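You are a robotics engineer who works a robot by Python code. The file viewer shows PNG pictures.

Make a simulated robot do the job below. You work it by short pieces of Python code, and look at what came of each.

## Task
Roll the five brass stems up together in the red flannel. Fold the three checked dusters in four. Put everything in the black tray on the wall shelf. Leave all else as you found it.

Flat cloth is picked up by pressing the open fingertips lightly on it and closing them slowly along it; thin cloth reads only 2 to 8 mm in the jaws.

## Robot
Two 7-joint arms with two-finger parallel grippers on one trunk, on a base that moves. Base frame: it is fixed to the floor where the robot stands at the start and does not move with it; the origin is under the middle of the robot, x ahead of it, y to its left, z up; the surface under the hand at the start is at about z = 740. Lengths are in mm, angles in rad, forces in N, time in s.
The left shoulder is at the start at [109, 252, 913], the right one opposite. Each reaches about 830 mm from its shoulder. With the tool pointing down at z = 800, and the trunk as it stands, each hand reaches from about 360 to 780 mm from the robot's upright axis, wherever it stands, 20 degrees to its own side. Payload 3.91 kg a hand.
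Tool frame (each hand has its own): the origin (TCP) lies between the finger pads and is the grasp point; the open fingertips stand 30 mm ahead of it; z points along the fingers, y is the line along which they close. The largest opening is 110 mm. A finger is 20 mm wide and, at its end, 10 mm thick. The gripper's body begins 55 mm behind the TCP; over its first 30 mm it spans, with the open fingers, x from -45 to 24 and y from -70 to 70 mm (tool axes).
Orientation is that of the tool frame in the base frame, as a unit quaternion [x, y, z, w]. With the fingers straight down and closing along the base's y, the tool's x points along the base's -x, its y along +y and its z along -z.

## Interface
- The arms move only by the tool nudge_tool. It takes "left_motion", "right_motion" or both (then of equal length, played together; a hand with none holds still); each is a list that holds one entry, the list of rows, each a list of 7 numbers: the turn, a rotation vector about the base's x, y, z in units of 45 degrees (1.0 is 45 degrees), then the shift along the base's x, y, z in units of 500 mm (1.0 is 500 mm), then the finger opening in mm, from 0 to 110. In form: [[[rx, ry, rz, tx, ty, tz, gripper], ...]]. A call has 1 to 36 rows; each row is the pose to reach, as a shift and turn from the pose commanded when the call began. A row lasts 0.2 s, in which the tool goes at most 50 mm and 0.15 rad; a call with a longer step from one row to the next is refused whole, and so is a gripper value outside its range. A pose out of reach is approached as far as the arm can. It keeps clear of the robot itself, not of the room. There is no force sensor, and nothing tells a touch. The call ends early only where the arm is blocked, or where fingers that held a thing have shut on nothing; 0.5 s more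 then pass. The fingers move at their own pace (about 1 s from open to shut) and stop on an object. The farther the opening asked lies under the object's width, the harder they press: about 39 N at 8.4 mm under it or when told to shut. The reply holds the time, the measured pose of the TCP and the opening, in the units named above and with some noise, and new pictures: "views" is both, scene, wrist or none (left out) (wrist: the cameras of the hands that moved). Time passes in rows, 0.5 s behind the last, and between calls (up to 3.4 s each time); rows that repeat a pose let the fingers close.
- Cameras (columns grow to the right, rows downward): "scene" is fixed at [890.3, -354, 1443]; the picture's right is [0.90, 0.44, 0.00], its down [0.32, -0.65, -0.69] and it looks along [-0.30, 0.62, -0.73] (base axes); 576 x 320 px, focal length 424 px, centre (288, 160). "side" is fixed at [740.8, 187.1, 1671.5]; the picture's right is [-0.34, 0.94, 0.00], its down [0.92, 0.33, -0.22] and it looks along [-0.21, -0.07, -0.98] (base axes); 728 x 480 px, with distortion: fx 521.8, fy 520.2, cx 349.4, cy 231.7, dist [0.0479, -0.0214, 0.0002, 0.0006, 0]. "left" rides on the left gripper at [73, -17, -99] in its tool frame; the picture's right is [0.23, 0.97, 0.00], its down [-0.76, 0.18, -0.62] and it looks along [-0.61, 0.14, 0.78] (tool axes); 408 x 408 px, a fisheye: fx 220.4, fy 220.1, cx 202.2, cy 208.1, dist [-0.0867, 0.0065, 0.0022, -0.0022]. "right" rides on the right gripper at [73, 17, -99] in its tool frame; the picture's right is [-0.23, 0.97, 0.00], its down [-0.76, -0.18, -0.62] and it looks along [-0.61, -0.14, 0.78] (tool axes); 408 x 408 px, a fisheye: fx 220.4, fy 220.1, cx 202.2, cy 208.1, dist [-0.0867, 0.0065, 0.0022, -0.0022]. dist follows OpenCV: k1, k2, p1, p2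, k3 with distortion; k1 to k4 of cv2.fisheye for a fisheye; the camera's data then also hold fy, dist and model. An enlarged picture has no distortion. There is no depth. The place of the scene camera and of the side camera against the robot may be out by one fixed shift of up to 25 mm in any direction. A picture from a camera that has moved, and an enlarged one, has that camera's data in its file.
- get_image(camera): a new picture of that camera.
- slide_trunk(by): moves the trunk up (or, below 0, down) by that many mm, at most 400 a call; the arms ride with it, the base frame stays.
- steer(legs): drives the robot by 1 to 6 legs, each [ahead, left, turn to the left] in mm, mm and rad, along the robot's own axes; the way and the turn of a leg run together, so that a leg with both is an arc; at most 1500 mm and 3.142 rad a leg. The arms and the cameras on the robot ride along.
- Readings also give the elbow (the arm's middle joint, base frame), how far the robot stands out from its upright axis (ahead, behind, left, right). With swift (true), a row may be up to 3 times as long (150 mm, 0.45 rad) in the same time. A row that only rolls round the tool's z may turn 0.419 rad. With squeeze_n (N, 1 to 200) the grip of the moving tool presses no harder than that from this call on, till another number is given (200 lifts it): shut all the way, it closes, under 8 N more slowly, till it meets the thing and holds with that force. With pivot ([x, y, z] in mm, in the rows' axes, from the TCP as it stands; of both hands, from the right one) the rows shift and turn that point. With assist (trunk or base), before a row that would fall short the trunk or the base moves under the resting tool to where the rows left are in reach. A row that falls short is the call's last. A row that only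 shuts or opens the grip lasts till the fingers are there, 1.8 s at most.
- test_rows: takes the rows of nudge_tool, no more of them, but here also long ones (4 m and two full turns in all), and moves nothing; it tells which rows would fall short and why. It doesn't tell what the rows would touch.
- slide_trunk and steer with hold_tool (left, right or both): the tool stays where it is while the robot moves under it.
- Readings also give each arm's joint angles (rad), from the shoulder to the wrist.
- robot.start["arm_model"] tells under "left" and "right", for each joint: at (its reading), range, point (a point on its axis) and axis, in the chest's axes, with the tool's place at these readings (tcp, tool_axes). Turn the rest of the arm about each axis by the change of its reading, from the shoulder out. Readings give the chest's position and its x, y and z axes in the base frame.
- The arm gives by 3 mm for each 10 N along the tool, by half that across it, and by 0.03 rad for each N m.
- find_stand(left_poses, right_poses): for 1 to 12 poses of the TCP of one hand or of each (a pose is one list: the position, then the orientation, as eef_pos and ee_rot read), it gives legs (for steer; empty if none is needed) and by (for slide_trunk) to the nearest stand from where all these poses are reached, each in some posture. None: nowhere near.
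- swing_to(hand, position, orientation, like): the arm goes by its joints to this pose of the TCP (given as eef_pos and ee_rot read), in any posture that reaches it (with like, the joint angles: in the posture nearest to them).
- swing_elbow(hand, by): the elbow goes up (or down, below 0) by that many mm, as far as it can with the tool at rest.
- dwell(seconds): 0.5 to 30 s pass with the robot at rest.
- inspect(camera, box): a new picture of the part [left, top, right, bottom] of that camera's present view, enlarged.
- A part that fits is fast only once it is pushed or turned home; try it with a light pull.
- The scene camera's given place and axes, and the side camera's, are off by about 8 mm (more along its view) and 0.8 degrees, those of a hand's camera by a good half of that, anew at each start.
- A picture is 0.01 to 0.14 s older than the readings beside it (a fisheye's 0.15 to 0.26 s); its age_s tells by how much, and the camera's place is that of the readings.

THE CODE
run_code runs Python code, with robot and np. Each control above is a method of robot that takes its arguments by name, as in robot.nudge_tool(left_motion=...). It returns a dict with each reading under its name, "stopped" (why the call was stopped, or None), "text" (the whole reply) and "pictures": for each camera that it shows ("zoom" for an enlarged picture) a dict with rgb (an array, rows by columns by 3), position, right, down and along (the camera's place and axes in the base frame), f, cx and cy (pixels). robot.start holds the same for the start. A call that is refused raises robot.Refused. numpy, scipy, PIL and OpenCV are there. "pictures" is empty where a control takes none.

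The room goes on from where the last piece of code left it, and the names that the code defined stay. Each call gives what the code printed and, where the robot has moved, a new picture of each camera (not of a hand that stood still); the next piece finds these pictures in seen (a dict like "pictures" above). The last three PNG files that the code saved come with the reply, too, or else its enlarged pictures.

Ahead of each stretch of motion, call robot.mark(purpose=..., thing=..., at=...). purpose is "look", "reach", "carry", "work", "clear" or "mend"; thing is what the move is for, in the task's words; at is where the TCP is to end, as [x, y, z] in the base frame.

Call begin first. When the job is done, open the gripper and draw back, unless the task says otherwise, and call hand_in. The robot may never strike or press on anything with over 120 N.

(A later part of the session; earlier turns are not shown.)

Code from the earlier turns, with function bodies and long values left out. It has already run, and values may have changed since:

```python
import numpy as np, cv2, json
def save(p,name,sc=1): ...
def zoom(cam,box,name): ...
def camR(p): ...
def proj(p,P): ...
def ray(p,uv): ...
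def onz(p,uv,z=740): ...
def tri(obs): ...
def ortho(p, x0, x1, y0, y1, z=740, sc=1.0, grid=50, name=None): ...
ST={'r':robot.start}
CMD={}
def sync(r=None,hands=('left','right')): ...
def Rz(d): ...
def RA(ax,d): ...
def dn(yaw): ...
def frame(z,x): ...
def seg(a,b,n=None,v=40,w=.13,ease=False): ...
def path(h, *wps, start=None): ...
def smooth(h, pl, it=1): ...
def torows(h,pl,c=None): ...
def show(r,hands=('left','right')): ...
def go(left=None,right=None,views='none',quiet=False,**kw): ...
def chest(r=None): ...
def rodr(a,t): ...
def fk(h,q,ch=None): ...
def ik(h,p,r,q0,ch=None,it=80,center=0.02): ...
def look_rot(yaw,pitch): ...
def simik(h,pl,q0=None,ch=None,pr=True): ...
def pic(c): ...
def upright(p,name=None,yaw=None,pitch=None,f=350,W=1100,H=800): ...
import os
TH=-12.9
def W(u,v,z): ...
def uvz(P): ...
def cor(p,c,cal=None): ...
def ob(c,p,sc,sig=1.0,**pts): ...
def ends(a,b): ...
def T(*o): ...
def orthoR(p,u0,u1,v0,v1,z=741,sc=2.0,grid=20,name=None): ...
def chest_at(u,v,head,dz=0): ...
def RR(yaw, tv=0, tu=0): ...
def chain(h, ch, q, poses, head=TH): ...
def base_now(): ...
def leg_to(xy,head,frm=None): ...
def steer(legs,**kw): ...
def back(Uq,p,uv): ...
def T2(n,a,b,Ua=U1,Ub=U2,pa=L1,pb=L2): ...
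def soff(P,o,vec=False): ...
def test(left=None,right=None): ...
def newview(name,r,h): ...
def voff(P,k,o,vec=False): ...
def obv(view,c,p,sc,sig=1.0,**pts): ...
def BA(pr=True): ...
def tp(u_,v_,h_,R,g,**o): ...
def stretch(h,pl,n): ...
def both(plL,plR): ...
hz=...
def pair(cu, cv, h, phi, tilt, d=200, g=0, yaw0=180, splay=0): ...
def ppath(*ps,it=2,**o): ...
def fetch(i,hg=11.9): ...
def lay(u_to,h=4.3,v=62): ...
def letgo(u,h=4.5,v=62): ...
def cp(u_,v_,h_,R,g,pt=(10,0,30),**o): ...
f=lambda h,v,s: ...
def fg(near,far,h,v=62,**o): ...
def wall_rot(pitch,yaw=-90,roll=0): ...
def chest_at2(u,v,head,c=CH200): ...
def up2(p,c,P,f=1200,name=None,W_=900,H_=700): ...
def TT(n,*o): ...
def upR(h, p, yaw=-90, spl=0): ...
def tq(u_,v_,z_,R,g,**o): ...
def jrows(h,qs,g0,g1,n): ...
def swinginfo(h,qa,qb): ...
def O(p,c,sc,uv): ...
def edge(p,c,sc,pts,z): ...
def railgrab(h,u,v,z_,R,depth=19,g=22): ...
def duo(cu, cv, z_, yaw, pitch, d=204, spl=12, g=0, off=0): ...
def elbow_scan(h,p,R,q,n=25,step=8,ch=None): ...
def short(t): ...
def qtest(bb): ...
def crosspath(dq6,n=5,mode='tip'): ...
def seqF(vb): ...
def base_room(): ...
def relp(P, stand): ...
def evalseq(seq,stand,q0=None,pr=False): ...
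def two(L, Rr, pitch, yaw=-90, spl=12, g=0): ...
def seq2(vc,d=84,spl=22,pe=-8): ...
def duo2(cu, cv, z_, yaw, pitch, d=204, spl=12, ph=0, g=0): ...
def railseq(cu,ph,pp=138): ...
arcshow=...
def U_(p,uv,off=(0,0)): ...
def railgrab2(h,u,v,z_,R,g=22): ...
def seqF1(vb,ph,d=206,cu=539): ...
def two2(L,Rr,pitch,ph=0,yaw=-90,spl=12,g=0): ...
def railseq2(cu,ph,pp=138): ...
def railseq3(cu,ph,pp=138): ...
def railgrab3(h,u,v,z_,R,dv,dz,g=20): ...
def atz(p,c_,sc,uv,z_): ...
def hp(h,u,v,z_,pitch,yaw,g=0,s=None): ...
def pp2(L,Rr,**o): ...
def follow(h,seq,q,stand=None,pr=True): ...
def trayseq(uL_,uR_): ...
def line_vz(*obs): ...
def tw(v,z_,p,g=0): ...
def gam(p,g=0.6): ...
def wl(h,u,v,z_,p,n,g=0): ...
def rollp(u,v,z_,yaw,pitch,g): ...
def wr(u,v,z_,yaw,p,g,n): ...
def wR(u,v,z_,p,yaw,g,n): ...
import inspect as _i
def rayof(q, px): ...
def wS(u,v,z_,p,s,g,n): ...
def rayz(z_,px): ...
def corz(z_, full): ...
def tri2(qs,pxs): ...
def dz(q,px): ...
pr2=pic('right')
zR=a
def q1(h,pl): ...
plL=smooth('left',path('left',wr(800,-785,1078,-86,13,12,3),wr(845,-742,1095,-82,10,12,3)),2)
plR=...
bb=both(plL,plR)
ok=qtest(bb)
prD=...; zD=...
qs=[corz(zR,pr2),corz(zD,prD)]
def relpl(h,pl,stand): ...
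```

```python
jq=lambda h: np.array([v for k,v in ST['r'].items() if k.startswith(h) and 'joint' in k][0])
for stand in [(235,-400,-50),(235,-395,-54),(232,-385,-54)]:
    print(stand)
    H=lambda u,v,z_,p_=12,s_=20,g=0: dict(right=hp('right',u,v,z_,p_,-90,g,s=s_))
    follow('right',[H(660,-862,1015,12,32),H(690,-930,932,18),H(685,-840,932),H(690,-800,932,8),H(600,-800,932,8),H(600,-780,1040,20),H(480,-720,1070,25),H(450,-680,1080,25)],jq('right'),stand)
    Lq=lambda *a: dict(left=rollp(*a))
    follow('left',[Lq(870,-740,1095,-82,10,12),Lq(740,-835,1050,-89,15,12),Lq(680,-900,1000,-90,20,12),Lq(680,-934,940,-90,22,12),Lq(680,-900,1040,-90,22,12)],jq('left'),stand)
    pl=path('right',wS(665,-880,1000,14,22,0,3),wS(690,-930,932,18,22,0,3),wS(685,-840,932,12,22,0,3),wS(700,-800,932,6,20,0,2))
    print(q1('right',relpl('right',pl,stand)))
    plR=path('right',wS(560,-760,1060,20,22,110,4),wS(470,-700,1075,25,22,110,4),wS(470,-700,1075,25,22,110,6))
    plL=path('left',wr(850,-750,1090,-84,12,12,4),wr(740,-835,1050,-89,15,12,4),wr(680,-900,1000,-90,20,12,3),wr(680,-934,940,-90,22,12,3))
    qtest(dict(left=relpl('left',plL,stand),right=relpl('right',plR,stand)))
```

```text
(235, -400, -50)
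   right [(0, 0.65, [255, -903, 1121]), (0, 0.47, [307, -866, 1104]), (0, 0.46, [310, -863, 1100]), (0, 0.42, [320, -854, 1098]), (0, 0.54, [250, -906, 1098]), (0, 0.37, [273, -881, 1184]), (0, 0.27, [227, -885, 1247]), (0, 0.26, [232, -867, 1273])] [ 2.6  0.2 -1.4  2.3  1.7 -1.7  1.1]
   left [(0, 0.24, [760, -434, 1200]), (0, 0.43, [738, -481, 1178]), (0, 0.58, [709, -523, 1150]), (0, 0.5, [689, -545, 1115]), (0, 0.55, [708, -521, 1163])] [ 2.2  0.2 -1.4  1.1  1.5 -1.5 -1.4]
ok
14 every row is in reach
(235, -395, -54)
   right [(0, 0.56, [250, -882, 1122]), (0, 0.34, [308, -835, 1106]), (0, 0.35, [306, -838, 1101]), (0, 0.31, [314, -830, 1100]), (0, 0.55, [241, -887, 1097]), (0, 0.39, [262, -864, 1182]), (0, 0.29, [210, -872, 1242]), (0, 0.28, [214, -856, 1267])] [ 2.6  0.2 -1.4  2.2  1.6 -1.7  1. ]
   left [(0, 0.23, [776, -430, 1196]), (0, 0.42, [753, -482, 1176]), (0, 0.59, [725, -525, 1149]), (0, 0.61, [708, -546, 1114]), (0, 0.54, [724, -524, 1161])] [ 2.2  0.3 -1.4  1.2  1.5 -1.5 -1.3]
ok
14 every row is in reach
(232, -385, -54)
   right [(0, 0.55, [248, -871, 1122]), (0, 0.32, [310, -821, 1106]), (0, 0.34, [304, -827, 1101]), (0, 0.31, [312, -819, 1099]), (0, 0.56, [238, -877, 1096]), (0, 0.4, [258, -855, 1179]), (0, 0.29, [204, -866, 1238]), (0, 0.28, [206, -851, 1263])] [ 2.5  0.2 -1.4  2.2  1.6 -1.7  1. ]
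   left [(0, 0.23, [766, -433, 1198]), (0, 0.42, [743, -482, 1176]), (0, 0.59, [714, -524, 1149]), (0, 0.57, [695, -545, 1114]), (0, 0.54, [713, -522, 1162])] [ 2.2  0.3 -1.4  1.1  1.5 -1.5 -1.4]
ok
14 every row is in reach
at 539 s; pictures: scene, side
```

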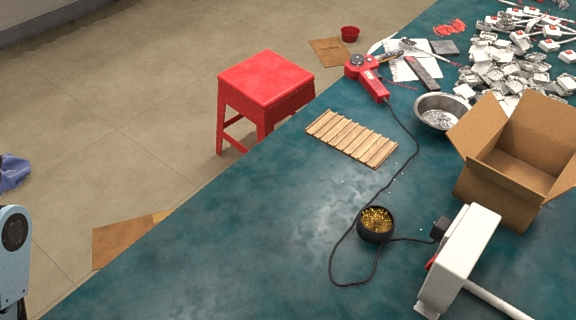

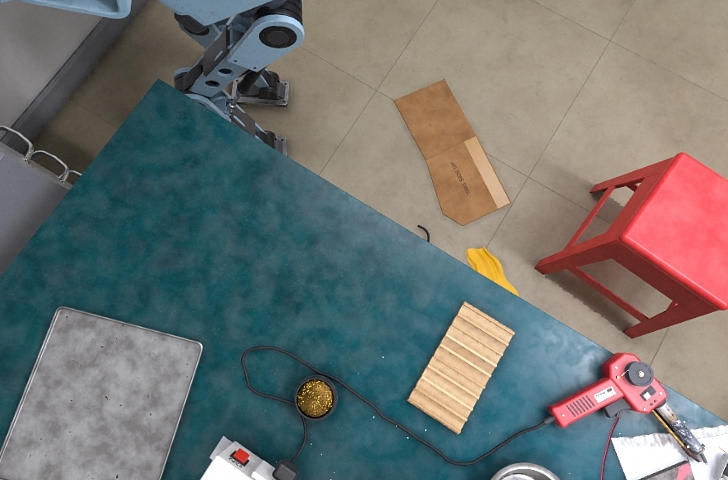

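```python
lg=leg_to(W(228,-385,0),-54+TH); print(lg); arcshow(lg)
robot.mark(purpose='mend',thing='yellow checked duster',at=[float(x) for x in W(705,-862,1040)])
r=steer([lg])
for h in CMD: 
    p,R,g=CMD[h]; print(h,uvz(p+R.apply([0,0,30])).round(),g,uvz(r[h+'_elbow']).round())
prE=pic('right'); pl2=pic('left')
a=hz('right',W(715,-890,935),85); zE=a; up2(gam(a),'right',W(715,-890,935),f=1000,name='c.png');
orthoR(cor(gam(prE),'right'),560,860,-990,-750,z=926,sc=3,name='a.png'); save(gam(pl2),'b.png',2)
```

```text
[46.48808999515647, 0.531712508160761, 0.07137473041579323]
[ 202. -347.] -58 [[843.0, -739.0], [643.0, -858.0], [724.0, -443.0], [243.0, -789.0]]
[ 207. -355.] -57 [[854.0, -737.0], [656.0, -860.0], [730.0, -443.0], [255.0, -797.0]]
[ 212. -362.] -56 [[865.0, -736.0], [668.0, -861.0], [737.0, -443.0], [266.0, -804.0]]
[ 217. -370.] -56 [[875.0, -734.0], [680.0, -862.0], [743.0, -443.0], [278.0, -810.0]]
[ 223. -378.] -55 [[886.0, -732.0], [693.0, -863.0], [750.0, -443.0], [289.0, -817.0]]
[ 228. -385.] -54 [[896.0, -730.0], [705.0, -864.0], [756.0, -443.0], [301.0, -824.0]]
base [ 229.1 -388.     0. ] room head -53.8 stopped None [720.0, 300.0, 460.0, 310.0]
left [ 895.  -728.5 1125.1] 25.8
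right [ 704.  -862.1 1040. ] 69.9
left [ 896. -733. 1096.] 12.0 [ 755. -441. 1200.]
right [ 720. -866. 1015.] 70.0 [ 301. -825. 1128.]
at 542 s; pictures: scene, right, left, side, c.png, a.png, b.png
```

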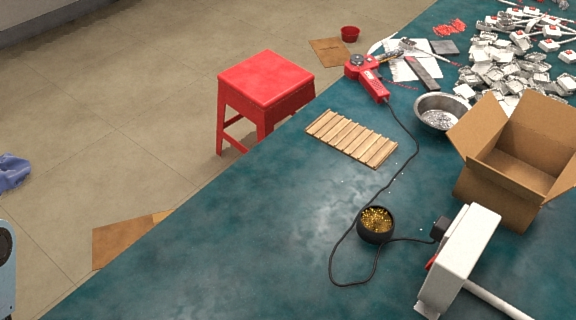

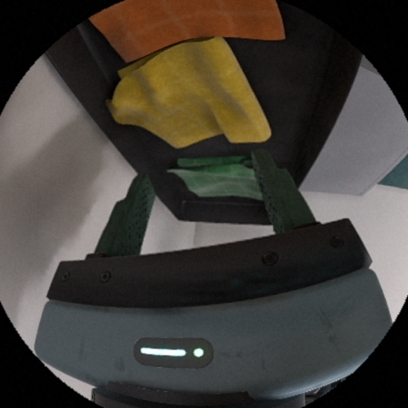

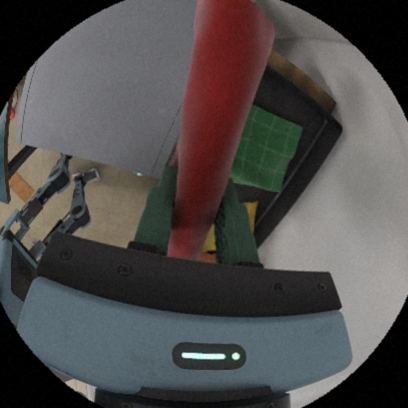

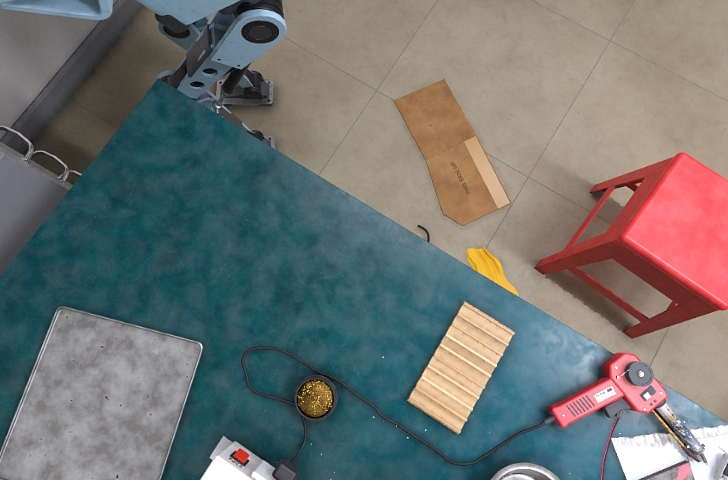

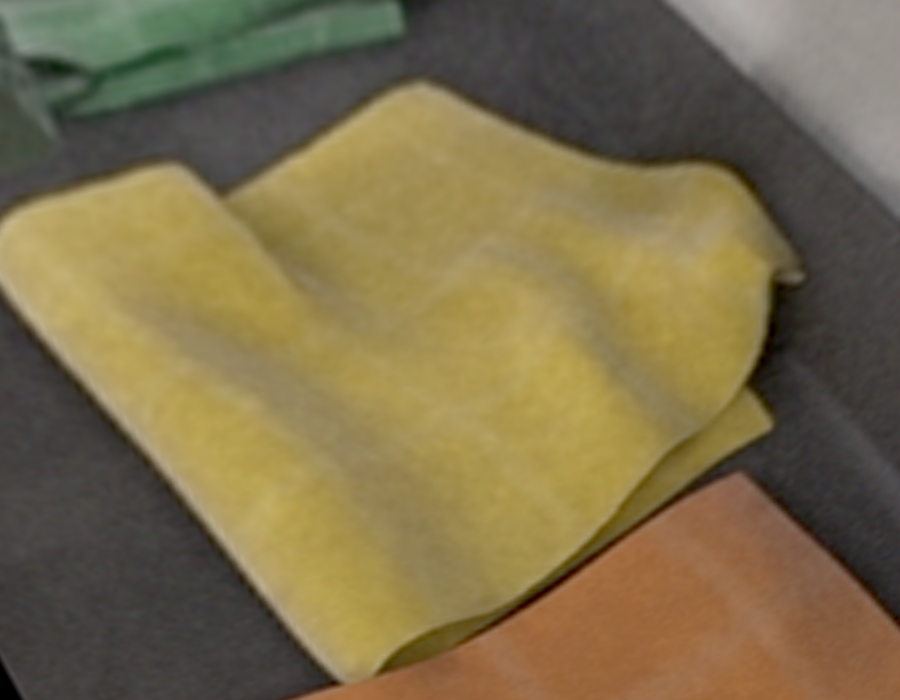

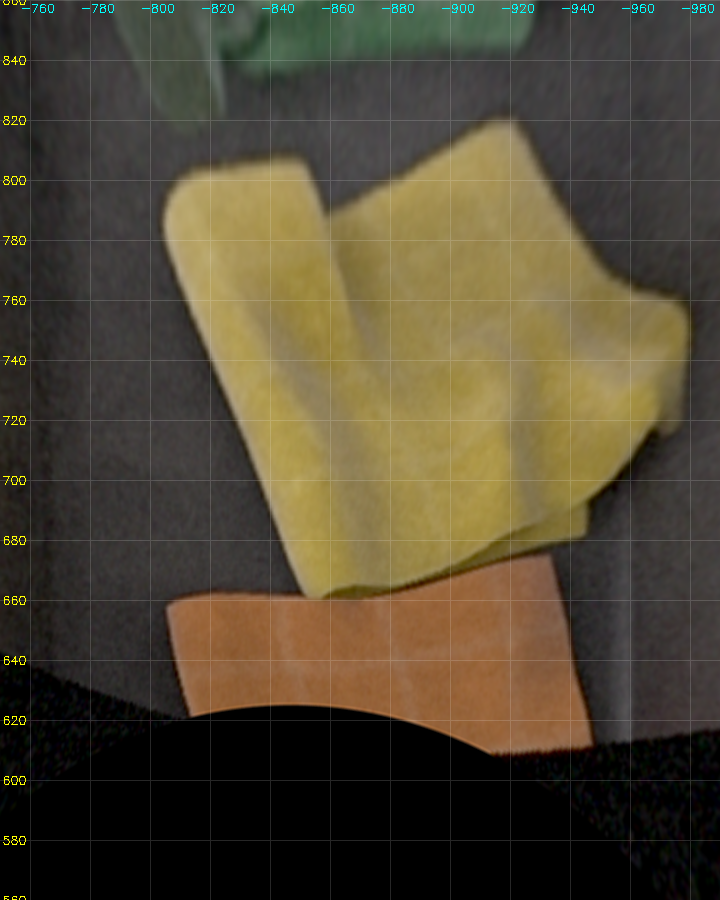

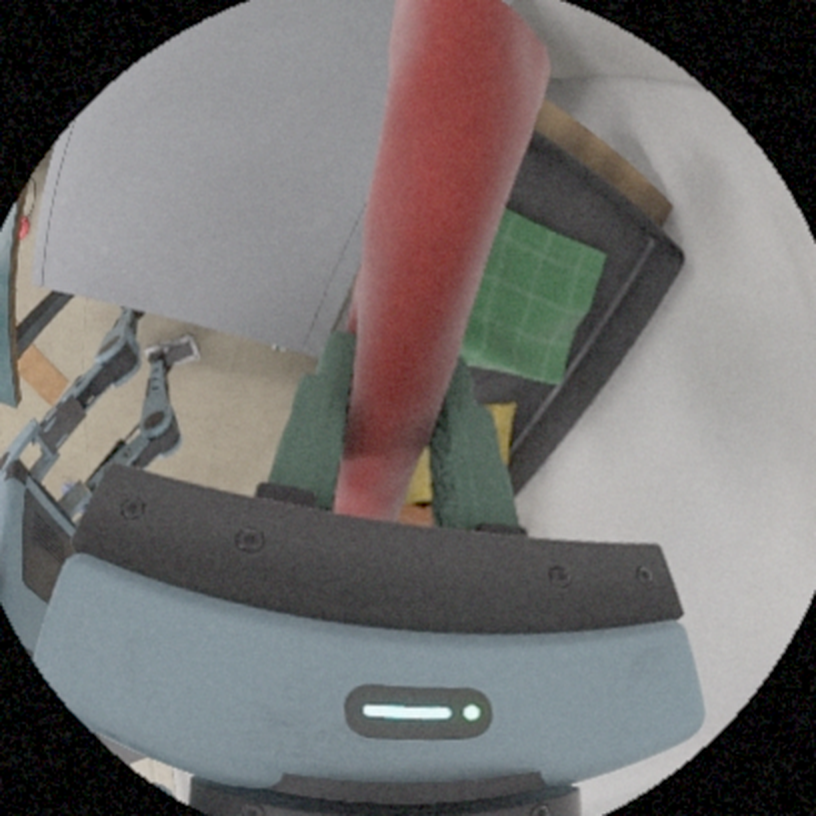

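```python
pl=smooth('right',path('right',wS(714,-905,985,20,24,20,3),wS(710,-925,955,24,18,0,3),wS(709,-927,934,24,18,0,2)),1)
pl+=path('right',wS(695,-884,933,20,18,0,5),start=pl[-1])
if qtest(dict(right=pl)):
    robot.mark(purpose='mend',thing='yellow checked duster',at=[float(x) for x in pl[-1][0]])
    r=go(right=pl)
    prF=pic('right'); save(gam(prF),'b.png',2)
    up2(gam(prF),'right',W(700,-890,930),f=700,name='c.png');
    orthoR(cor(gam(prF),'right'),560,860,-990,-750,z=928,sc=3,name='a.png');
```

```text
13 every row is in reach
right [  473.4 -1005.5   959.9] err [ 0.2 -0.2  0.1] 0.005 grip 0.0 q [2.072, -0.141, -1.47, 0.881, 1.129, -1.353, 0.052]
t 549.6 stopped None chest [156.8, -473.4, 1118.2]
at 550 s; pictures: scene, right, side, b.png, c.png, a.png
```

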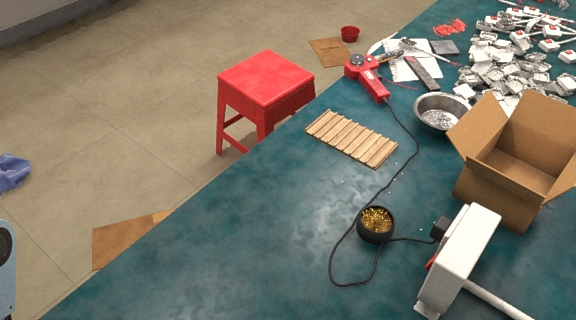

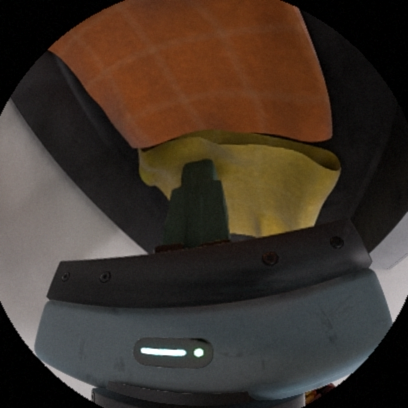

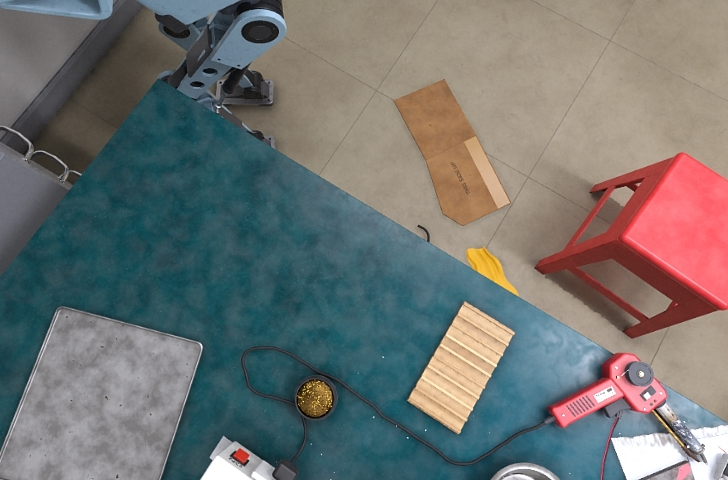

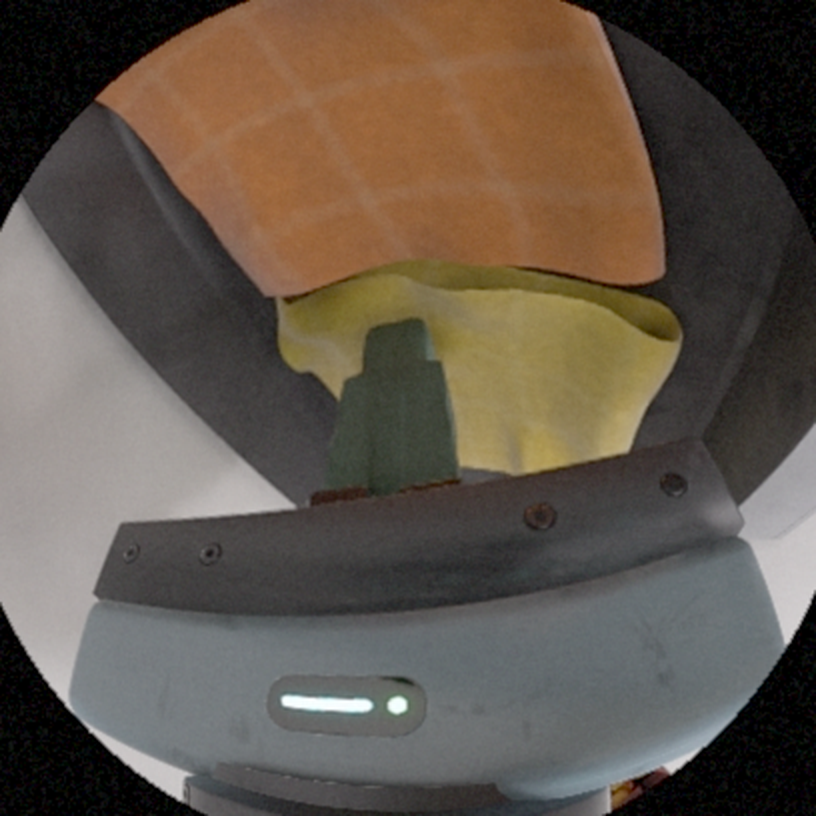

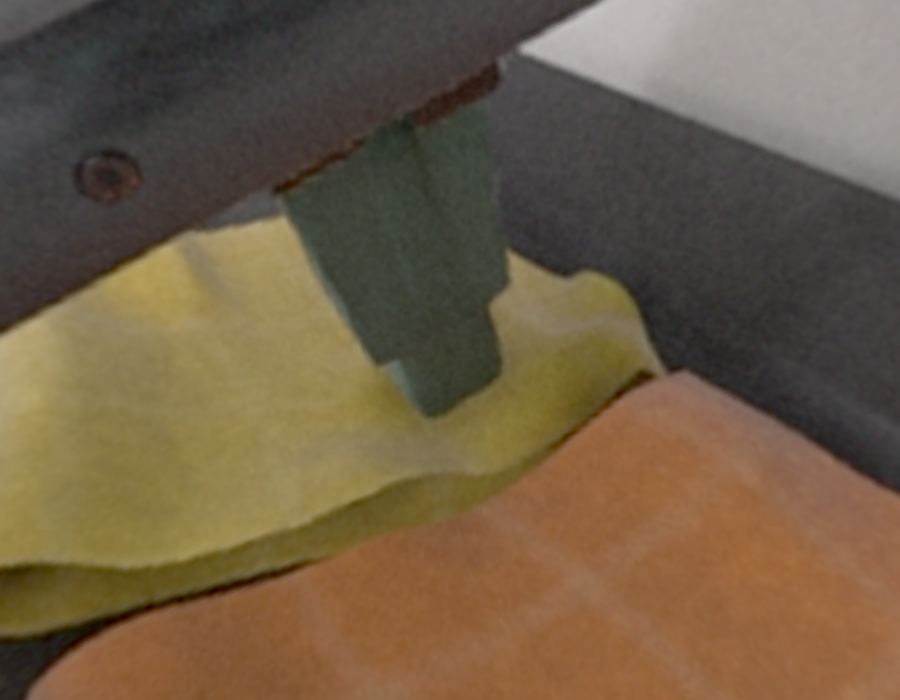

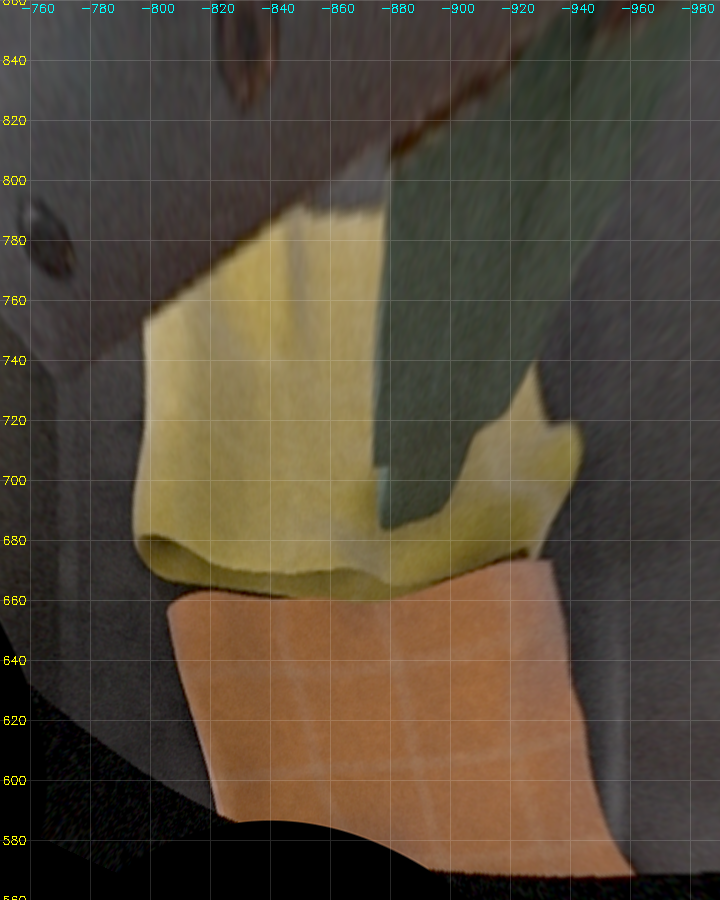

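```python
a=zoom('right',[125,110,225,210],'tmp.png'); os.remove('tmp.png'); zF=a
save(gam(a,.5),'a.png',2)
a=zoom('right',[200,90,350,240],'tmp.png'); os.remove('tmp.png'); save(gam(a,.5),'b.png',2)
pl2=pic('left'); a=hz('left',W(740,-890,930),55); save(gam(a),'c.png',2)
```

```text
at 551 s; pictures: a.png, b.png, c.png
```

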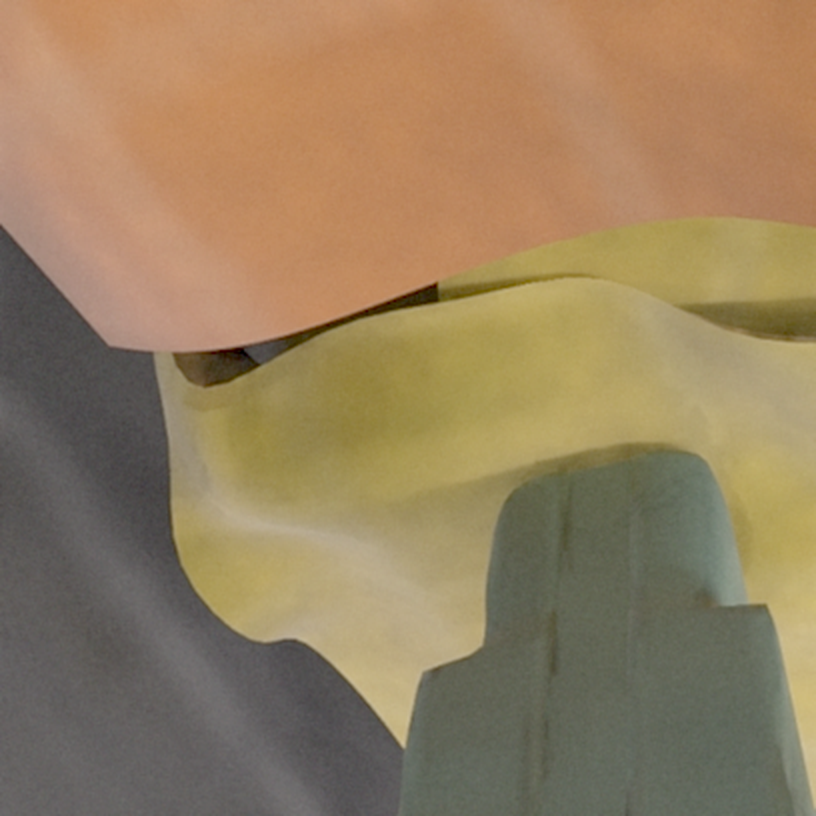

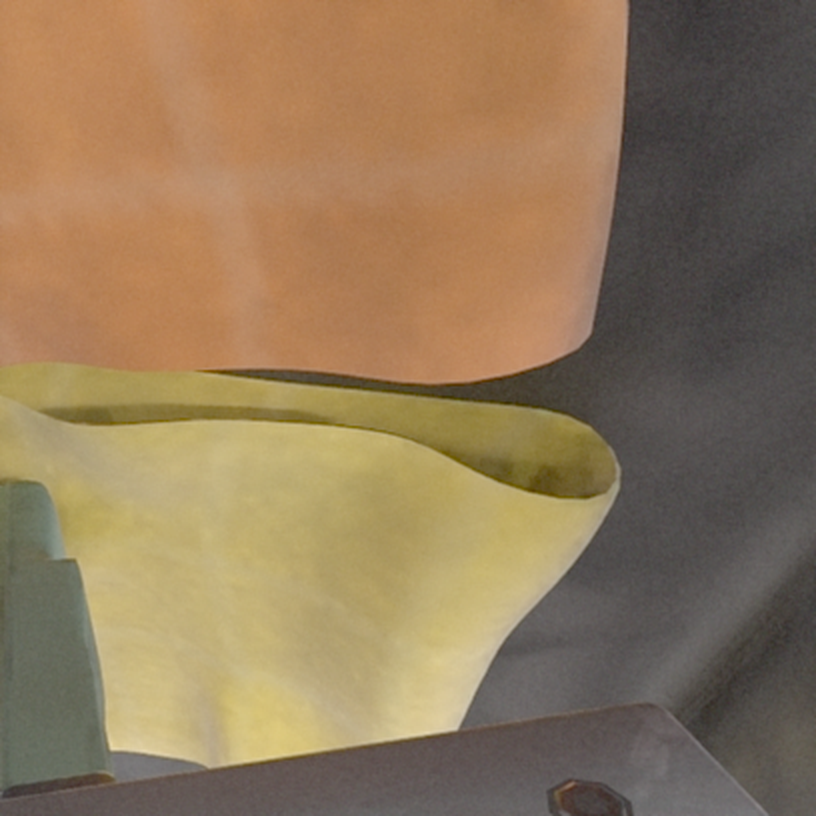

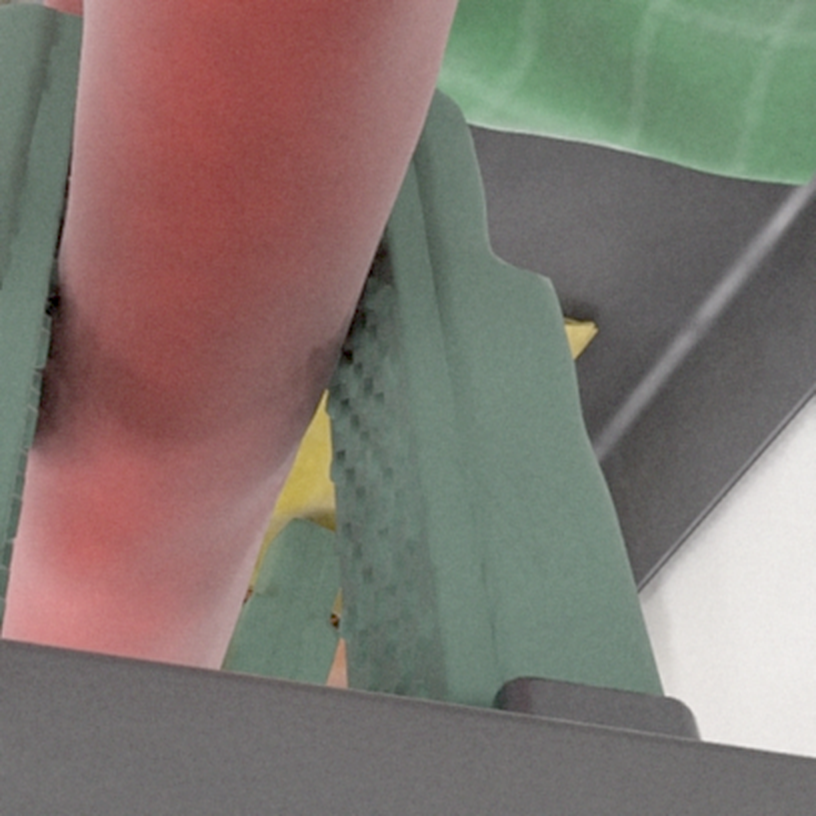

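```python
pl=smooth('right',path('right',wS(696,-884,958,21,18,0,2),wS(712,-905,992,24,14,0,3)),1)
if qtest(dict(right=pl)):
    robot.mark(purpose='mend',thing='yellow checked duster',at=[float(x) for x in pl[-1][0]])
    r=go(right=pl)
    prG=pic('right')
    a=hz('right',W(720,-880,930),95); zG=a; save(gam(a,.55),'b.png',2)
    orthoR(corz(gam(zG),prG),600,860,-980,-750,z=926,sc=3.5,name='a.png');
    a=hz('left',W(760,-890,930),55); save(gam(a),'c.png',2)
```

```text
5 right hand would fall short: row 4..5 (row 4: the arm would meet the robot's body
at 551 s; pictures: scene, side
```

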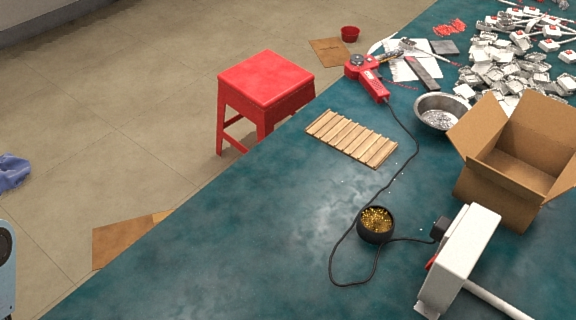

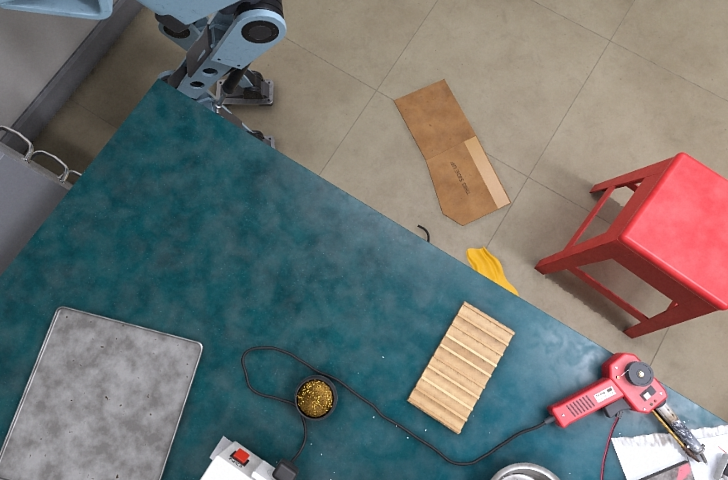

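```python
pl=smooth('right',path('right',wS(696,-884,958,21,19,0,2),wS(708,-905,992,24,22,0,3)),1)
if qtest(dict(right=pl)):
    robot.mark(purpose='mend',thing='yellow checked duster',at=[float(x) for x in pl[-1][0]])
    r=go(right=pl)
    prG=pic('right')
    a=hz('right',W(720,-880,930),85); zG=a; save(gam(a,.55),'b.png',2)
    orthoR(cor(gam(prG),'right'),600,860,-980,-750,z=926,sc=3.5,name='a.png');
    up2(gam(zG),'right',W(720,-880,930),f=1000,name='c.png');
```

```text
5 every row is in reach
right [  479.9 -1028.1  1017.5] err [ 0.2 -1.4  0.1] 0.004 grip 0.0 q [2.147, -0.155, -1.419, 0.812, 1.115, -1.333, -0.037]
t 552.0 stopped None chest [156.7, -473.6, 1118.2]
at 552 s; pictures: scene, right, side, b.png, a.png, c.png
```

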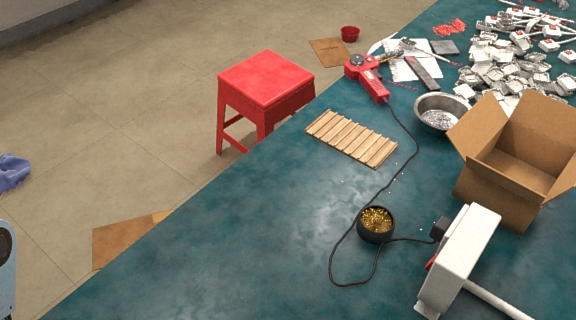

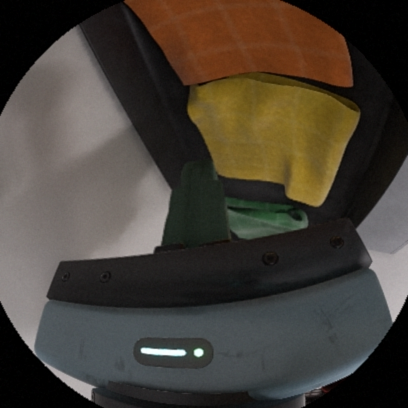

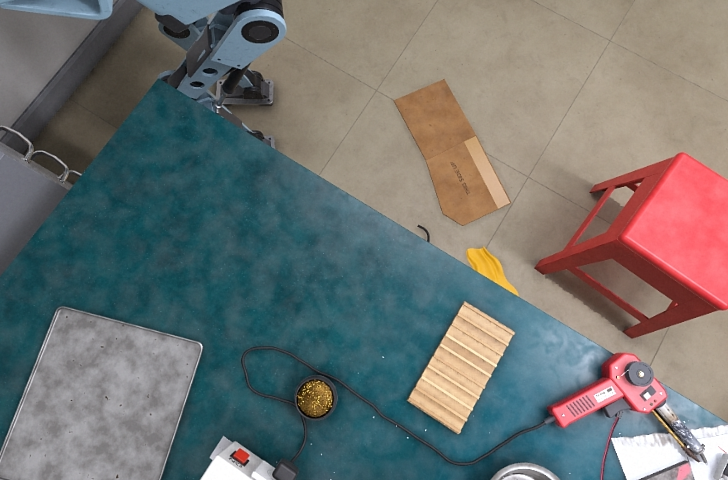

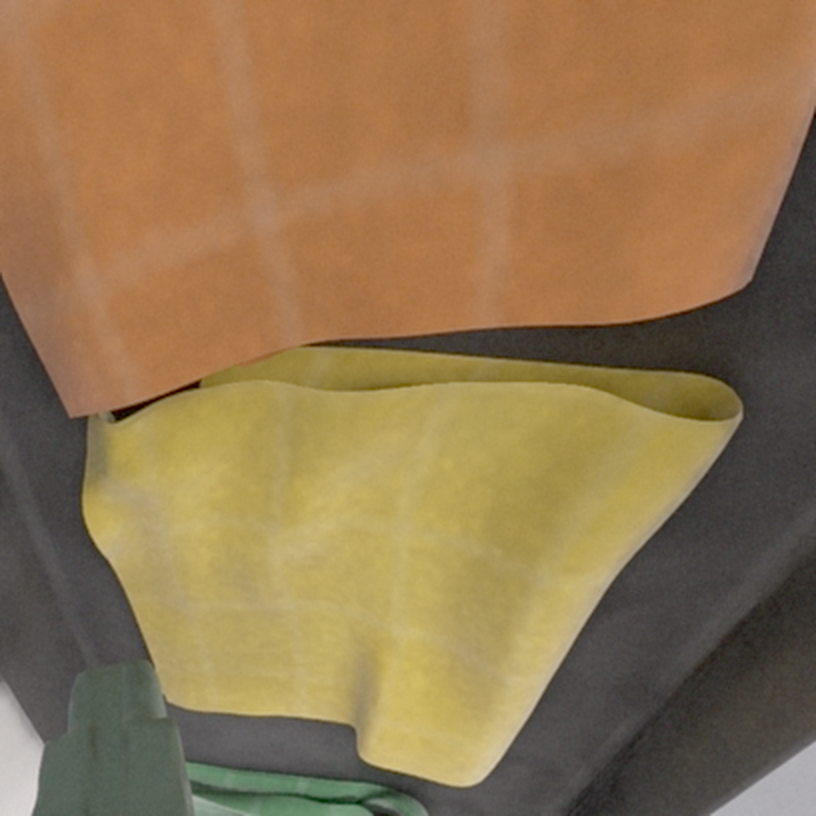

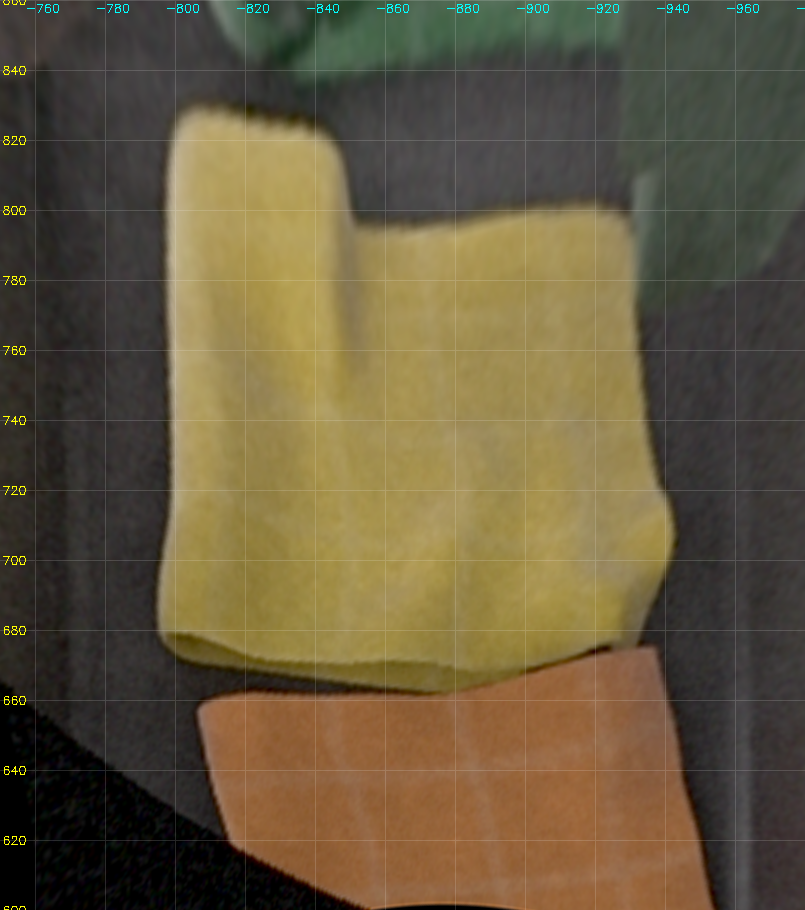

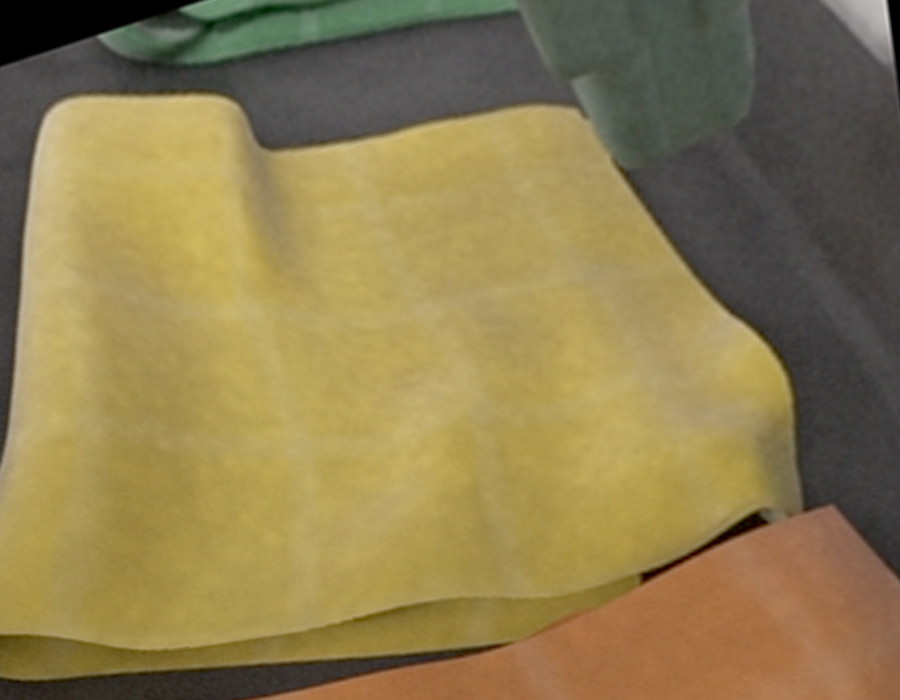

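```python
a=hz('right',W(670,-815,930),32); save(gam(a,.45),'a.png',2)
a=hz('right',W(680,-912,930),28); save(gam(a,.45),'b.png',2); zG2=a
import glob; print(sorted(glob.glob('*.png'),key=os.path.getmtime)[-30:])
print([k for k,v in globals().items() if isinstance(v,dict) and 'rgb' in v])
```

```text
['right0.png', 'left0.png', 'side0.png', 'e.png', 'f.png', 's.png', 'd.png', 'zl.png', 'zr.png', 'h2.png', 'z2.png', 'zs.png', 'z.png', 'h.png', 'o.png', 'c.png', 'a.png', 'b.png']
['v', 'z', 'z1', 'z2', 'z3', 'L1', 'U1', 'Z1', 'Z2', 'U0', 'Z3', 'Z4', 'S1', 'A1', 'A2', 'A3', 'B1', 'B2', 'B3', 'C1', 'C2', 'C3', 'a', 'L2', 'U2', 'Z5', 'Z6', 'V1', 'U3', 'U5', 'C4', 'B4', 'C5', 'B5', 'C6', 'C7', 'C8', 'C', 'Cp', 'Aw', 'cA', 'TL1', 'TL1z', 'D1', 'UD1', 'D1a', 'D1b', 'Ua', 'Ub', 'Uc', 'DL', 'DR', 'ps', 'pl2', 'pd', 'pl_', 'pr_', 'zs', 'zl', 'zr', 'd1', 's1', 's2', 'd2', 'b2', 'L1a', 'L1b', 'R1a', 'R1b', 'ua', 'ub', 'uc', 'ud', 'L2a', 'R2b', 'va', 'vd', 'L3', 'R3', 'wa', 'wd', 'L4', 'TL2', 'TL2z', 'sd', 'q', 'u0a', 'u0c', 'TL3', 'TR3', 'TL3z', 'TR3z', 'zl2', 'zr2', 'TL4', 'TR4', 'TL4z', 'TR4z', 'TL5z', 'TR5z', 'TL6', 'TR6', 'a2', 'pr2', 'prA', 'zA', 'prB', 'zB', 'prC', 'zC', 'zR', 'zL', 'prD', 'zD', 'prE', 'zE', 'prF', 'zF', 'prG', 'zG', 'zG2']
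at 552 s; pictures: a.png, b.png
```

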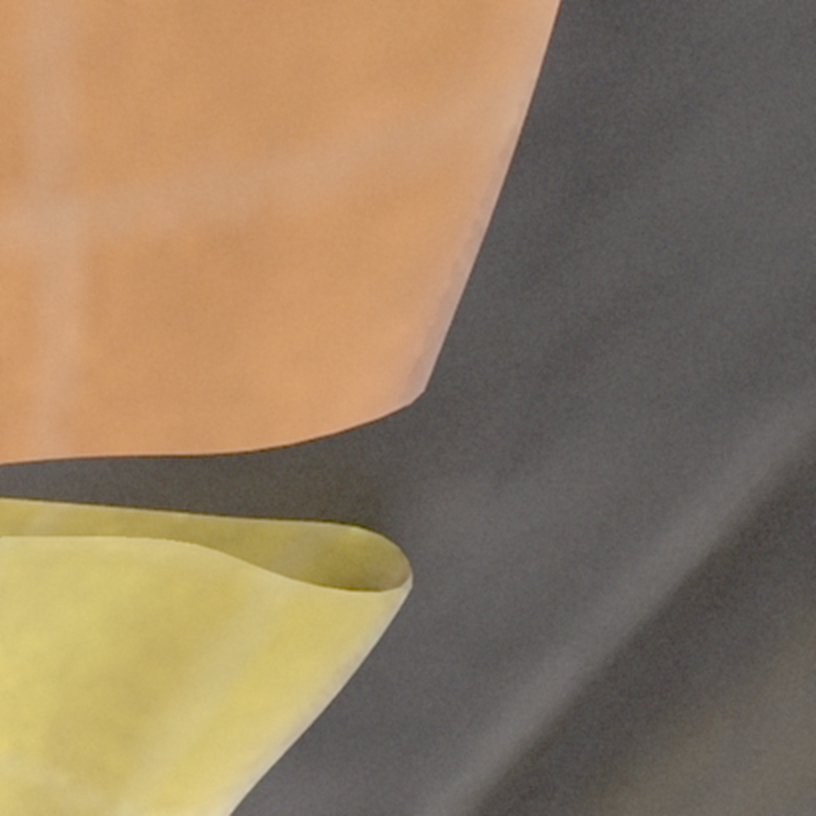

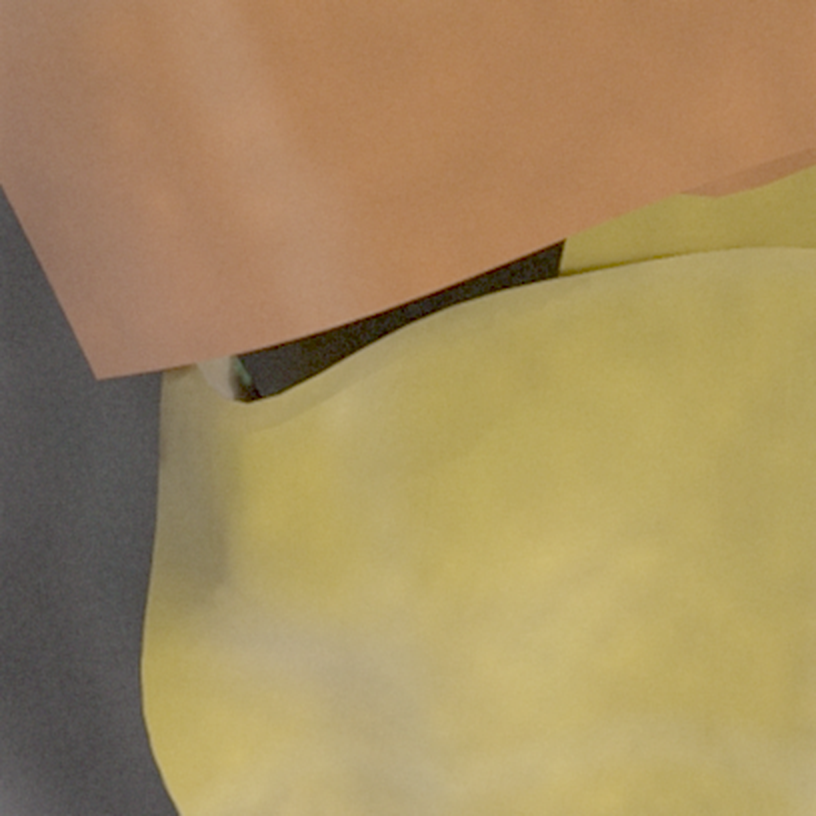

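```python
ims=[]
for k in ['TL3z','TR3z','zl2','zr2','TL4z','TR4z','TL5z','TR5z','a2']:
    im=gam(globals()[k])['rgb']; im=cv2.resize(im,(400,400)).copy(); cv2.putText(im,k,(5,20),0,.7,(255,255,255),2); ims.append(im)
save(np.vstack([np.hstack(ims[i:i+3]) for i in (0,3,6)]),'a.png')
```

```text
at 552 s; pictures: a.png
```

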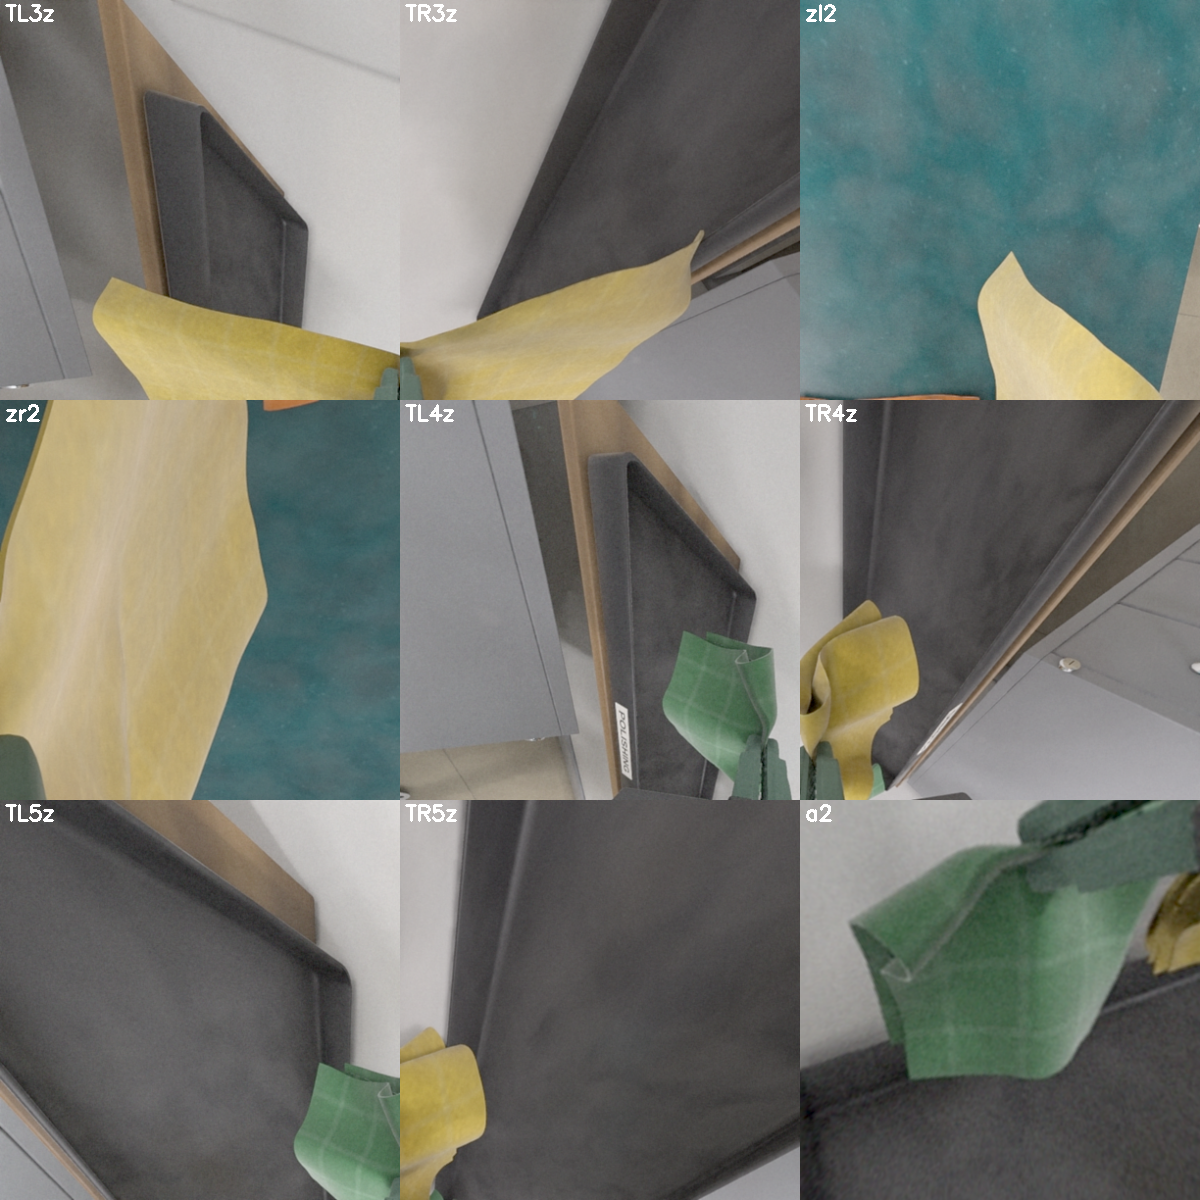

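```python
def lowc(p,s,g=0):
    R=upR('right',p,-90,s); C=np.array([uvz(R.apply([x,y,0])) for x in (-10,10) for y in (-10-g/2,10+g/2)]); return C[C[:,2].argmin()]
def bodyc(u,v,z_,p,s):
    R=upR('right',p,-90,s); C=np.array([uvz(W(u,v,z_)+R.apply([x,y,-d])) for x in (-45,24) for y in (-70,70) for d in (85,115)])
    return 'minv',C[:,1].min().round(),'low',C[C[:,2].argmin()].round()
def wC(u,v,z_,p,s,g,n):
    o=lowc(p,s,g); return wS(u-o[0],v-o[1],z_-o[2],p,s,g,n)
for p_,s_ in [(30,25),(30,30),(34,28)]:
    o=lowc(p_,s_); print(o.round(1),bodyc(*(np.array([732,-925,925])-o),p_,s_),bodyc(*(np.array([732,-900,925])-o),p_,s_))
    pl=smooth('right',path('right',wC(730,-924,950,p_,s_,0,3),wC(732,-926,925,p_,s_,0,3)),1); pl+=path('right',wC(732,-901,925,p_,s_,0,4),start=pl[-1])
    print(p_,s_,q1('right',pl))
```

```text
[-9.1  6.5 -8.7] ('minv', np.float64(-959.0), 'low', array([ 683., -837.,  957.])) ('minv', np.float64(-934.0), 'low', array([ 683., -812.,  957.]))
30 25 5 the arm would meet the robot's body
[-8.7  6.2 -9.3] ('minv', np.float64(-961.0), 'low', array([ 677., -840.,  953.])) ('minv', np.float64(-936.0), 'low', array([ 677., -815.,  953.]))
30 30 ok
[-8.8  5.7 -9.5] ('minv', np.float64(-953.0), 'low', array([ 680., -837.,  948.])) ('minv', np.float64(-928.0), 'low', array([ 680., -812.,  948.]))
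34 28 ok
at 552 s; pictures: scene, side
```

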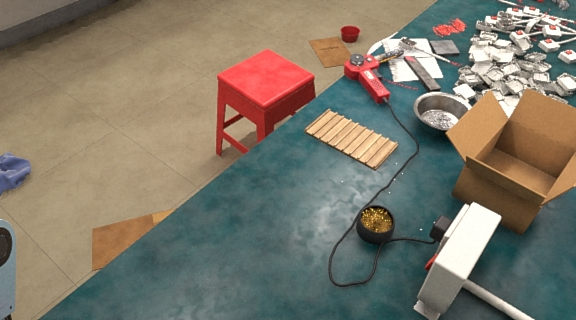

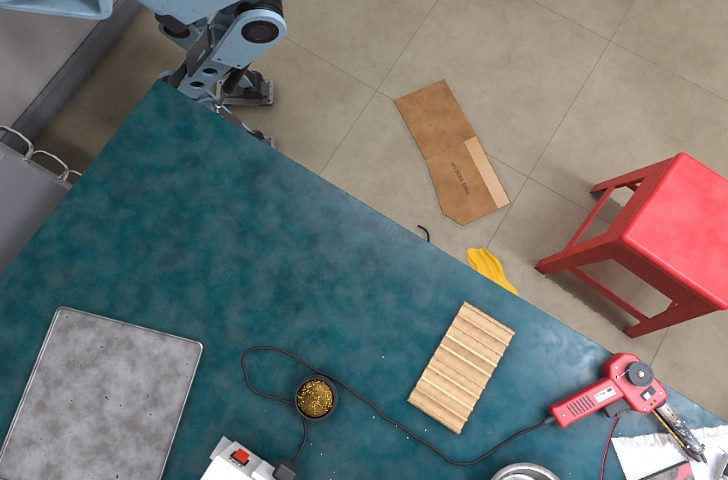

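```python
p_,s_=30,29.5
pl=smooth('right',path('right',wC(728,-924,950,p_,s_,0,3),wC(730,-926,924.3,p_,s_,0,3)),1); pl+=path('right',wC(730,-902,924.3,p_,s_,0,4),start=pl[-1])
if qtest(dict(right=pl)):
    robot.mark(purpose='mend',thing='yellow checked duster',at=[float(x) for x in pl[-1][0]])
    r=go(right=pl)
    prH=pic('right'); save(gam(prH),'b.png',2)
    up2(gam(prH),'right',W(700,-870,930),f=600,name='c.png');
    orthoR(cor(gam(prH),'right'),600,860,-980,-750,z=926,sc=3.5,name='a.png');
```

```text
10 every row is in reach
right [  506.1 -1035.    957.1] err [ 0.3 -0.8  0.9] 0.006 grip 0.0 q [2.046, -0.157, -1.529, 0.848, 0.956, -1.1, 0.058]
t 554.4 stopped None chest [156.8, -473.4, 1117.5]
at 555 s; pictures: scene, right, side, b.png, c.png, a.png
```

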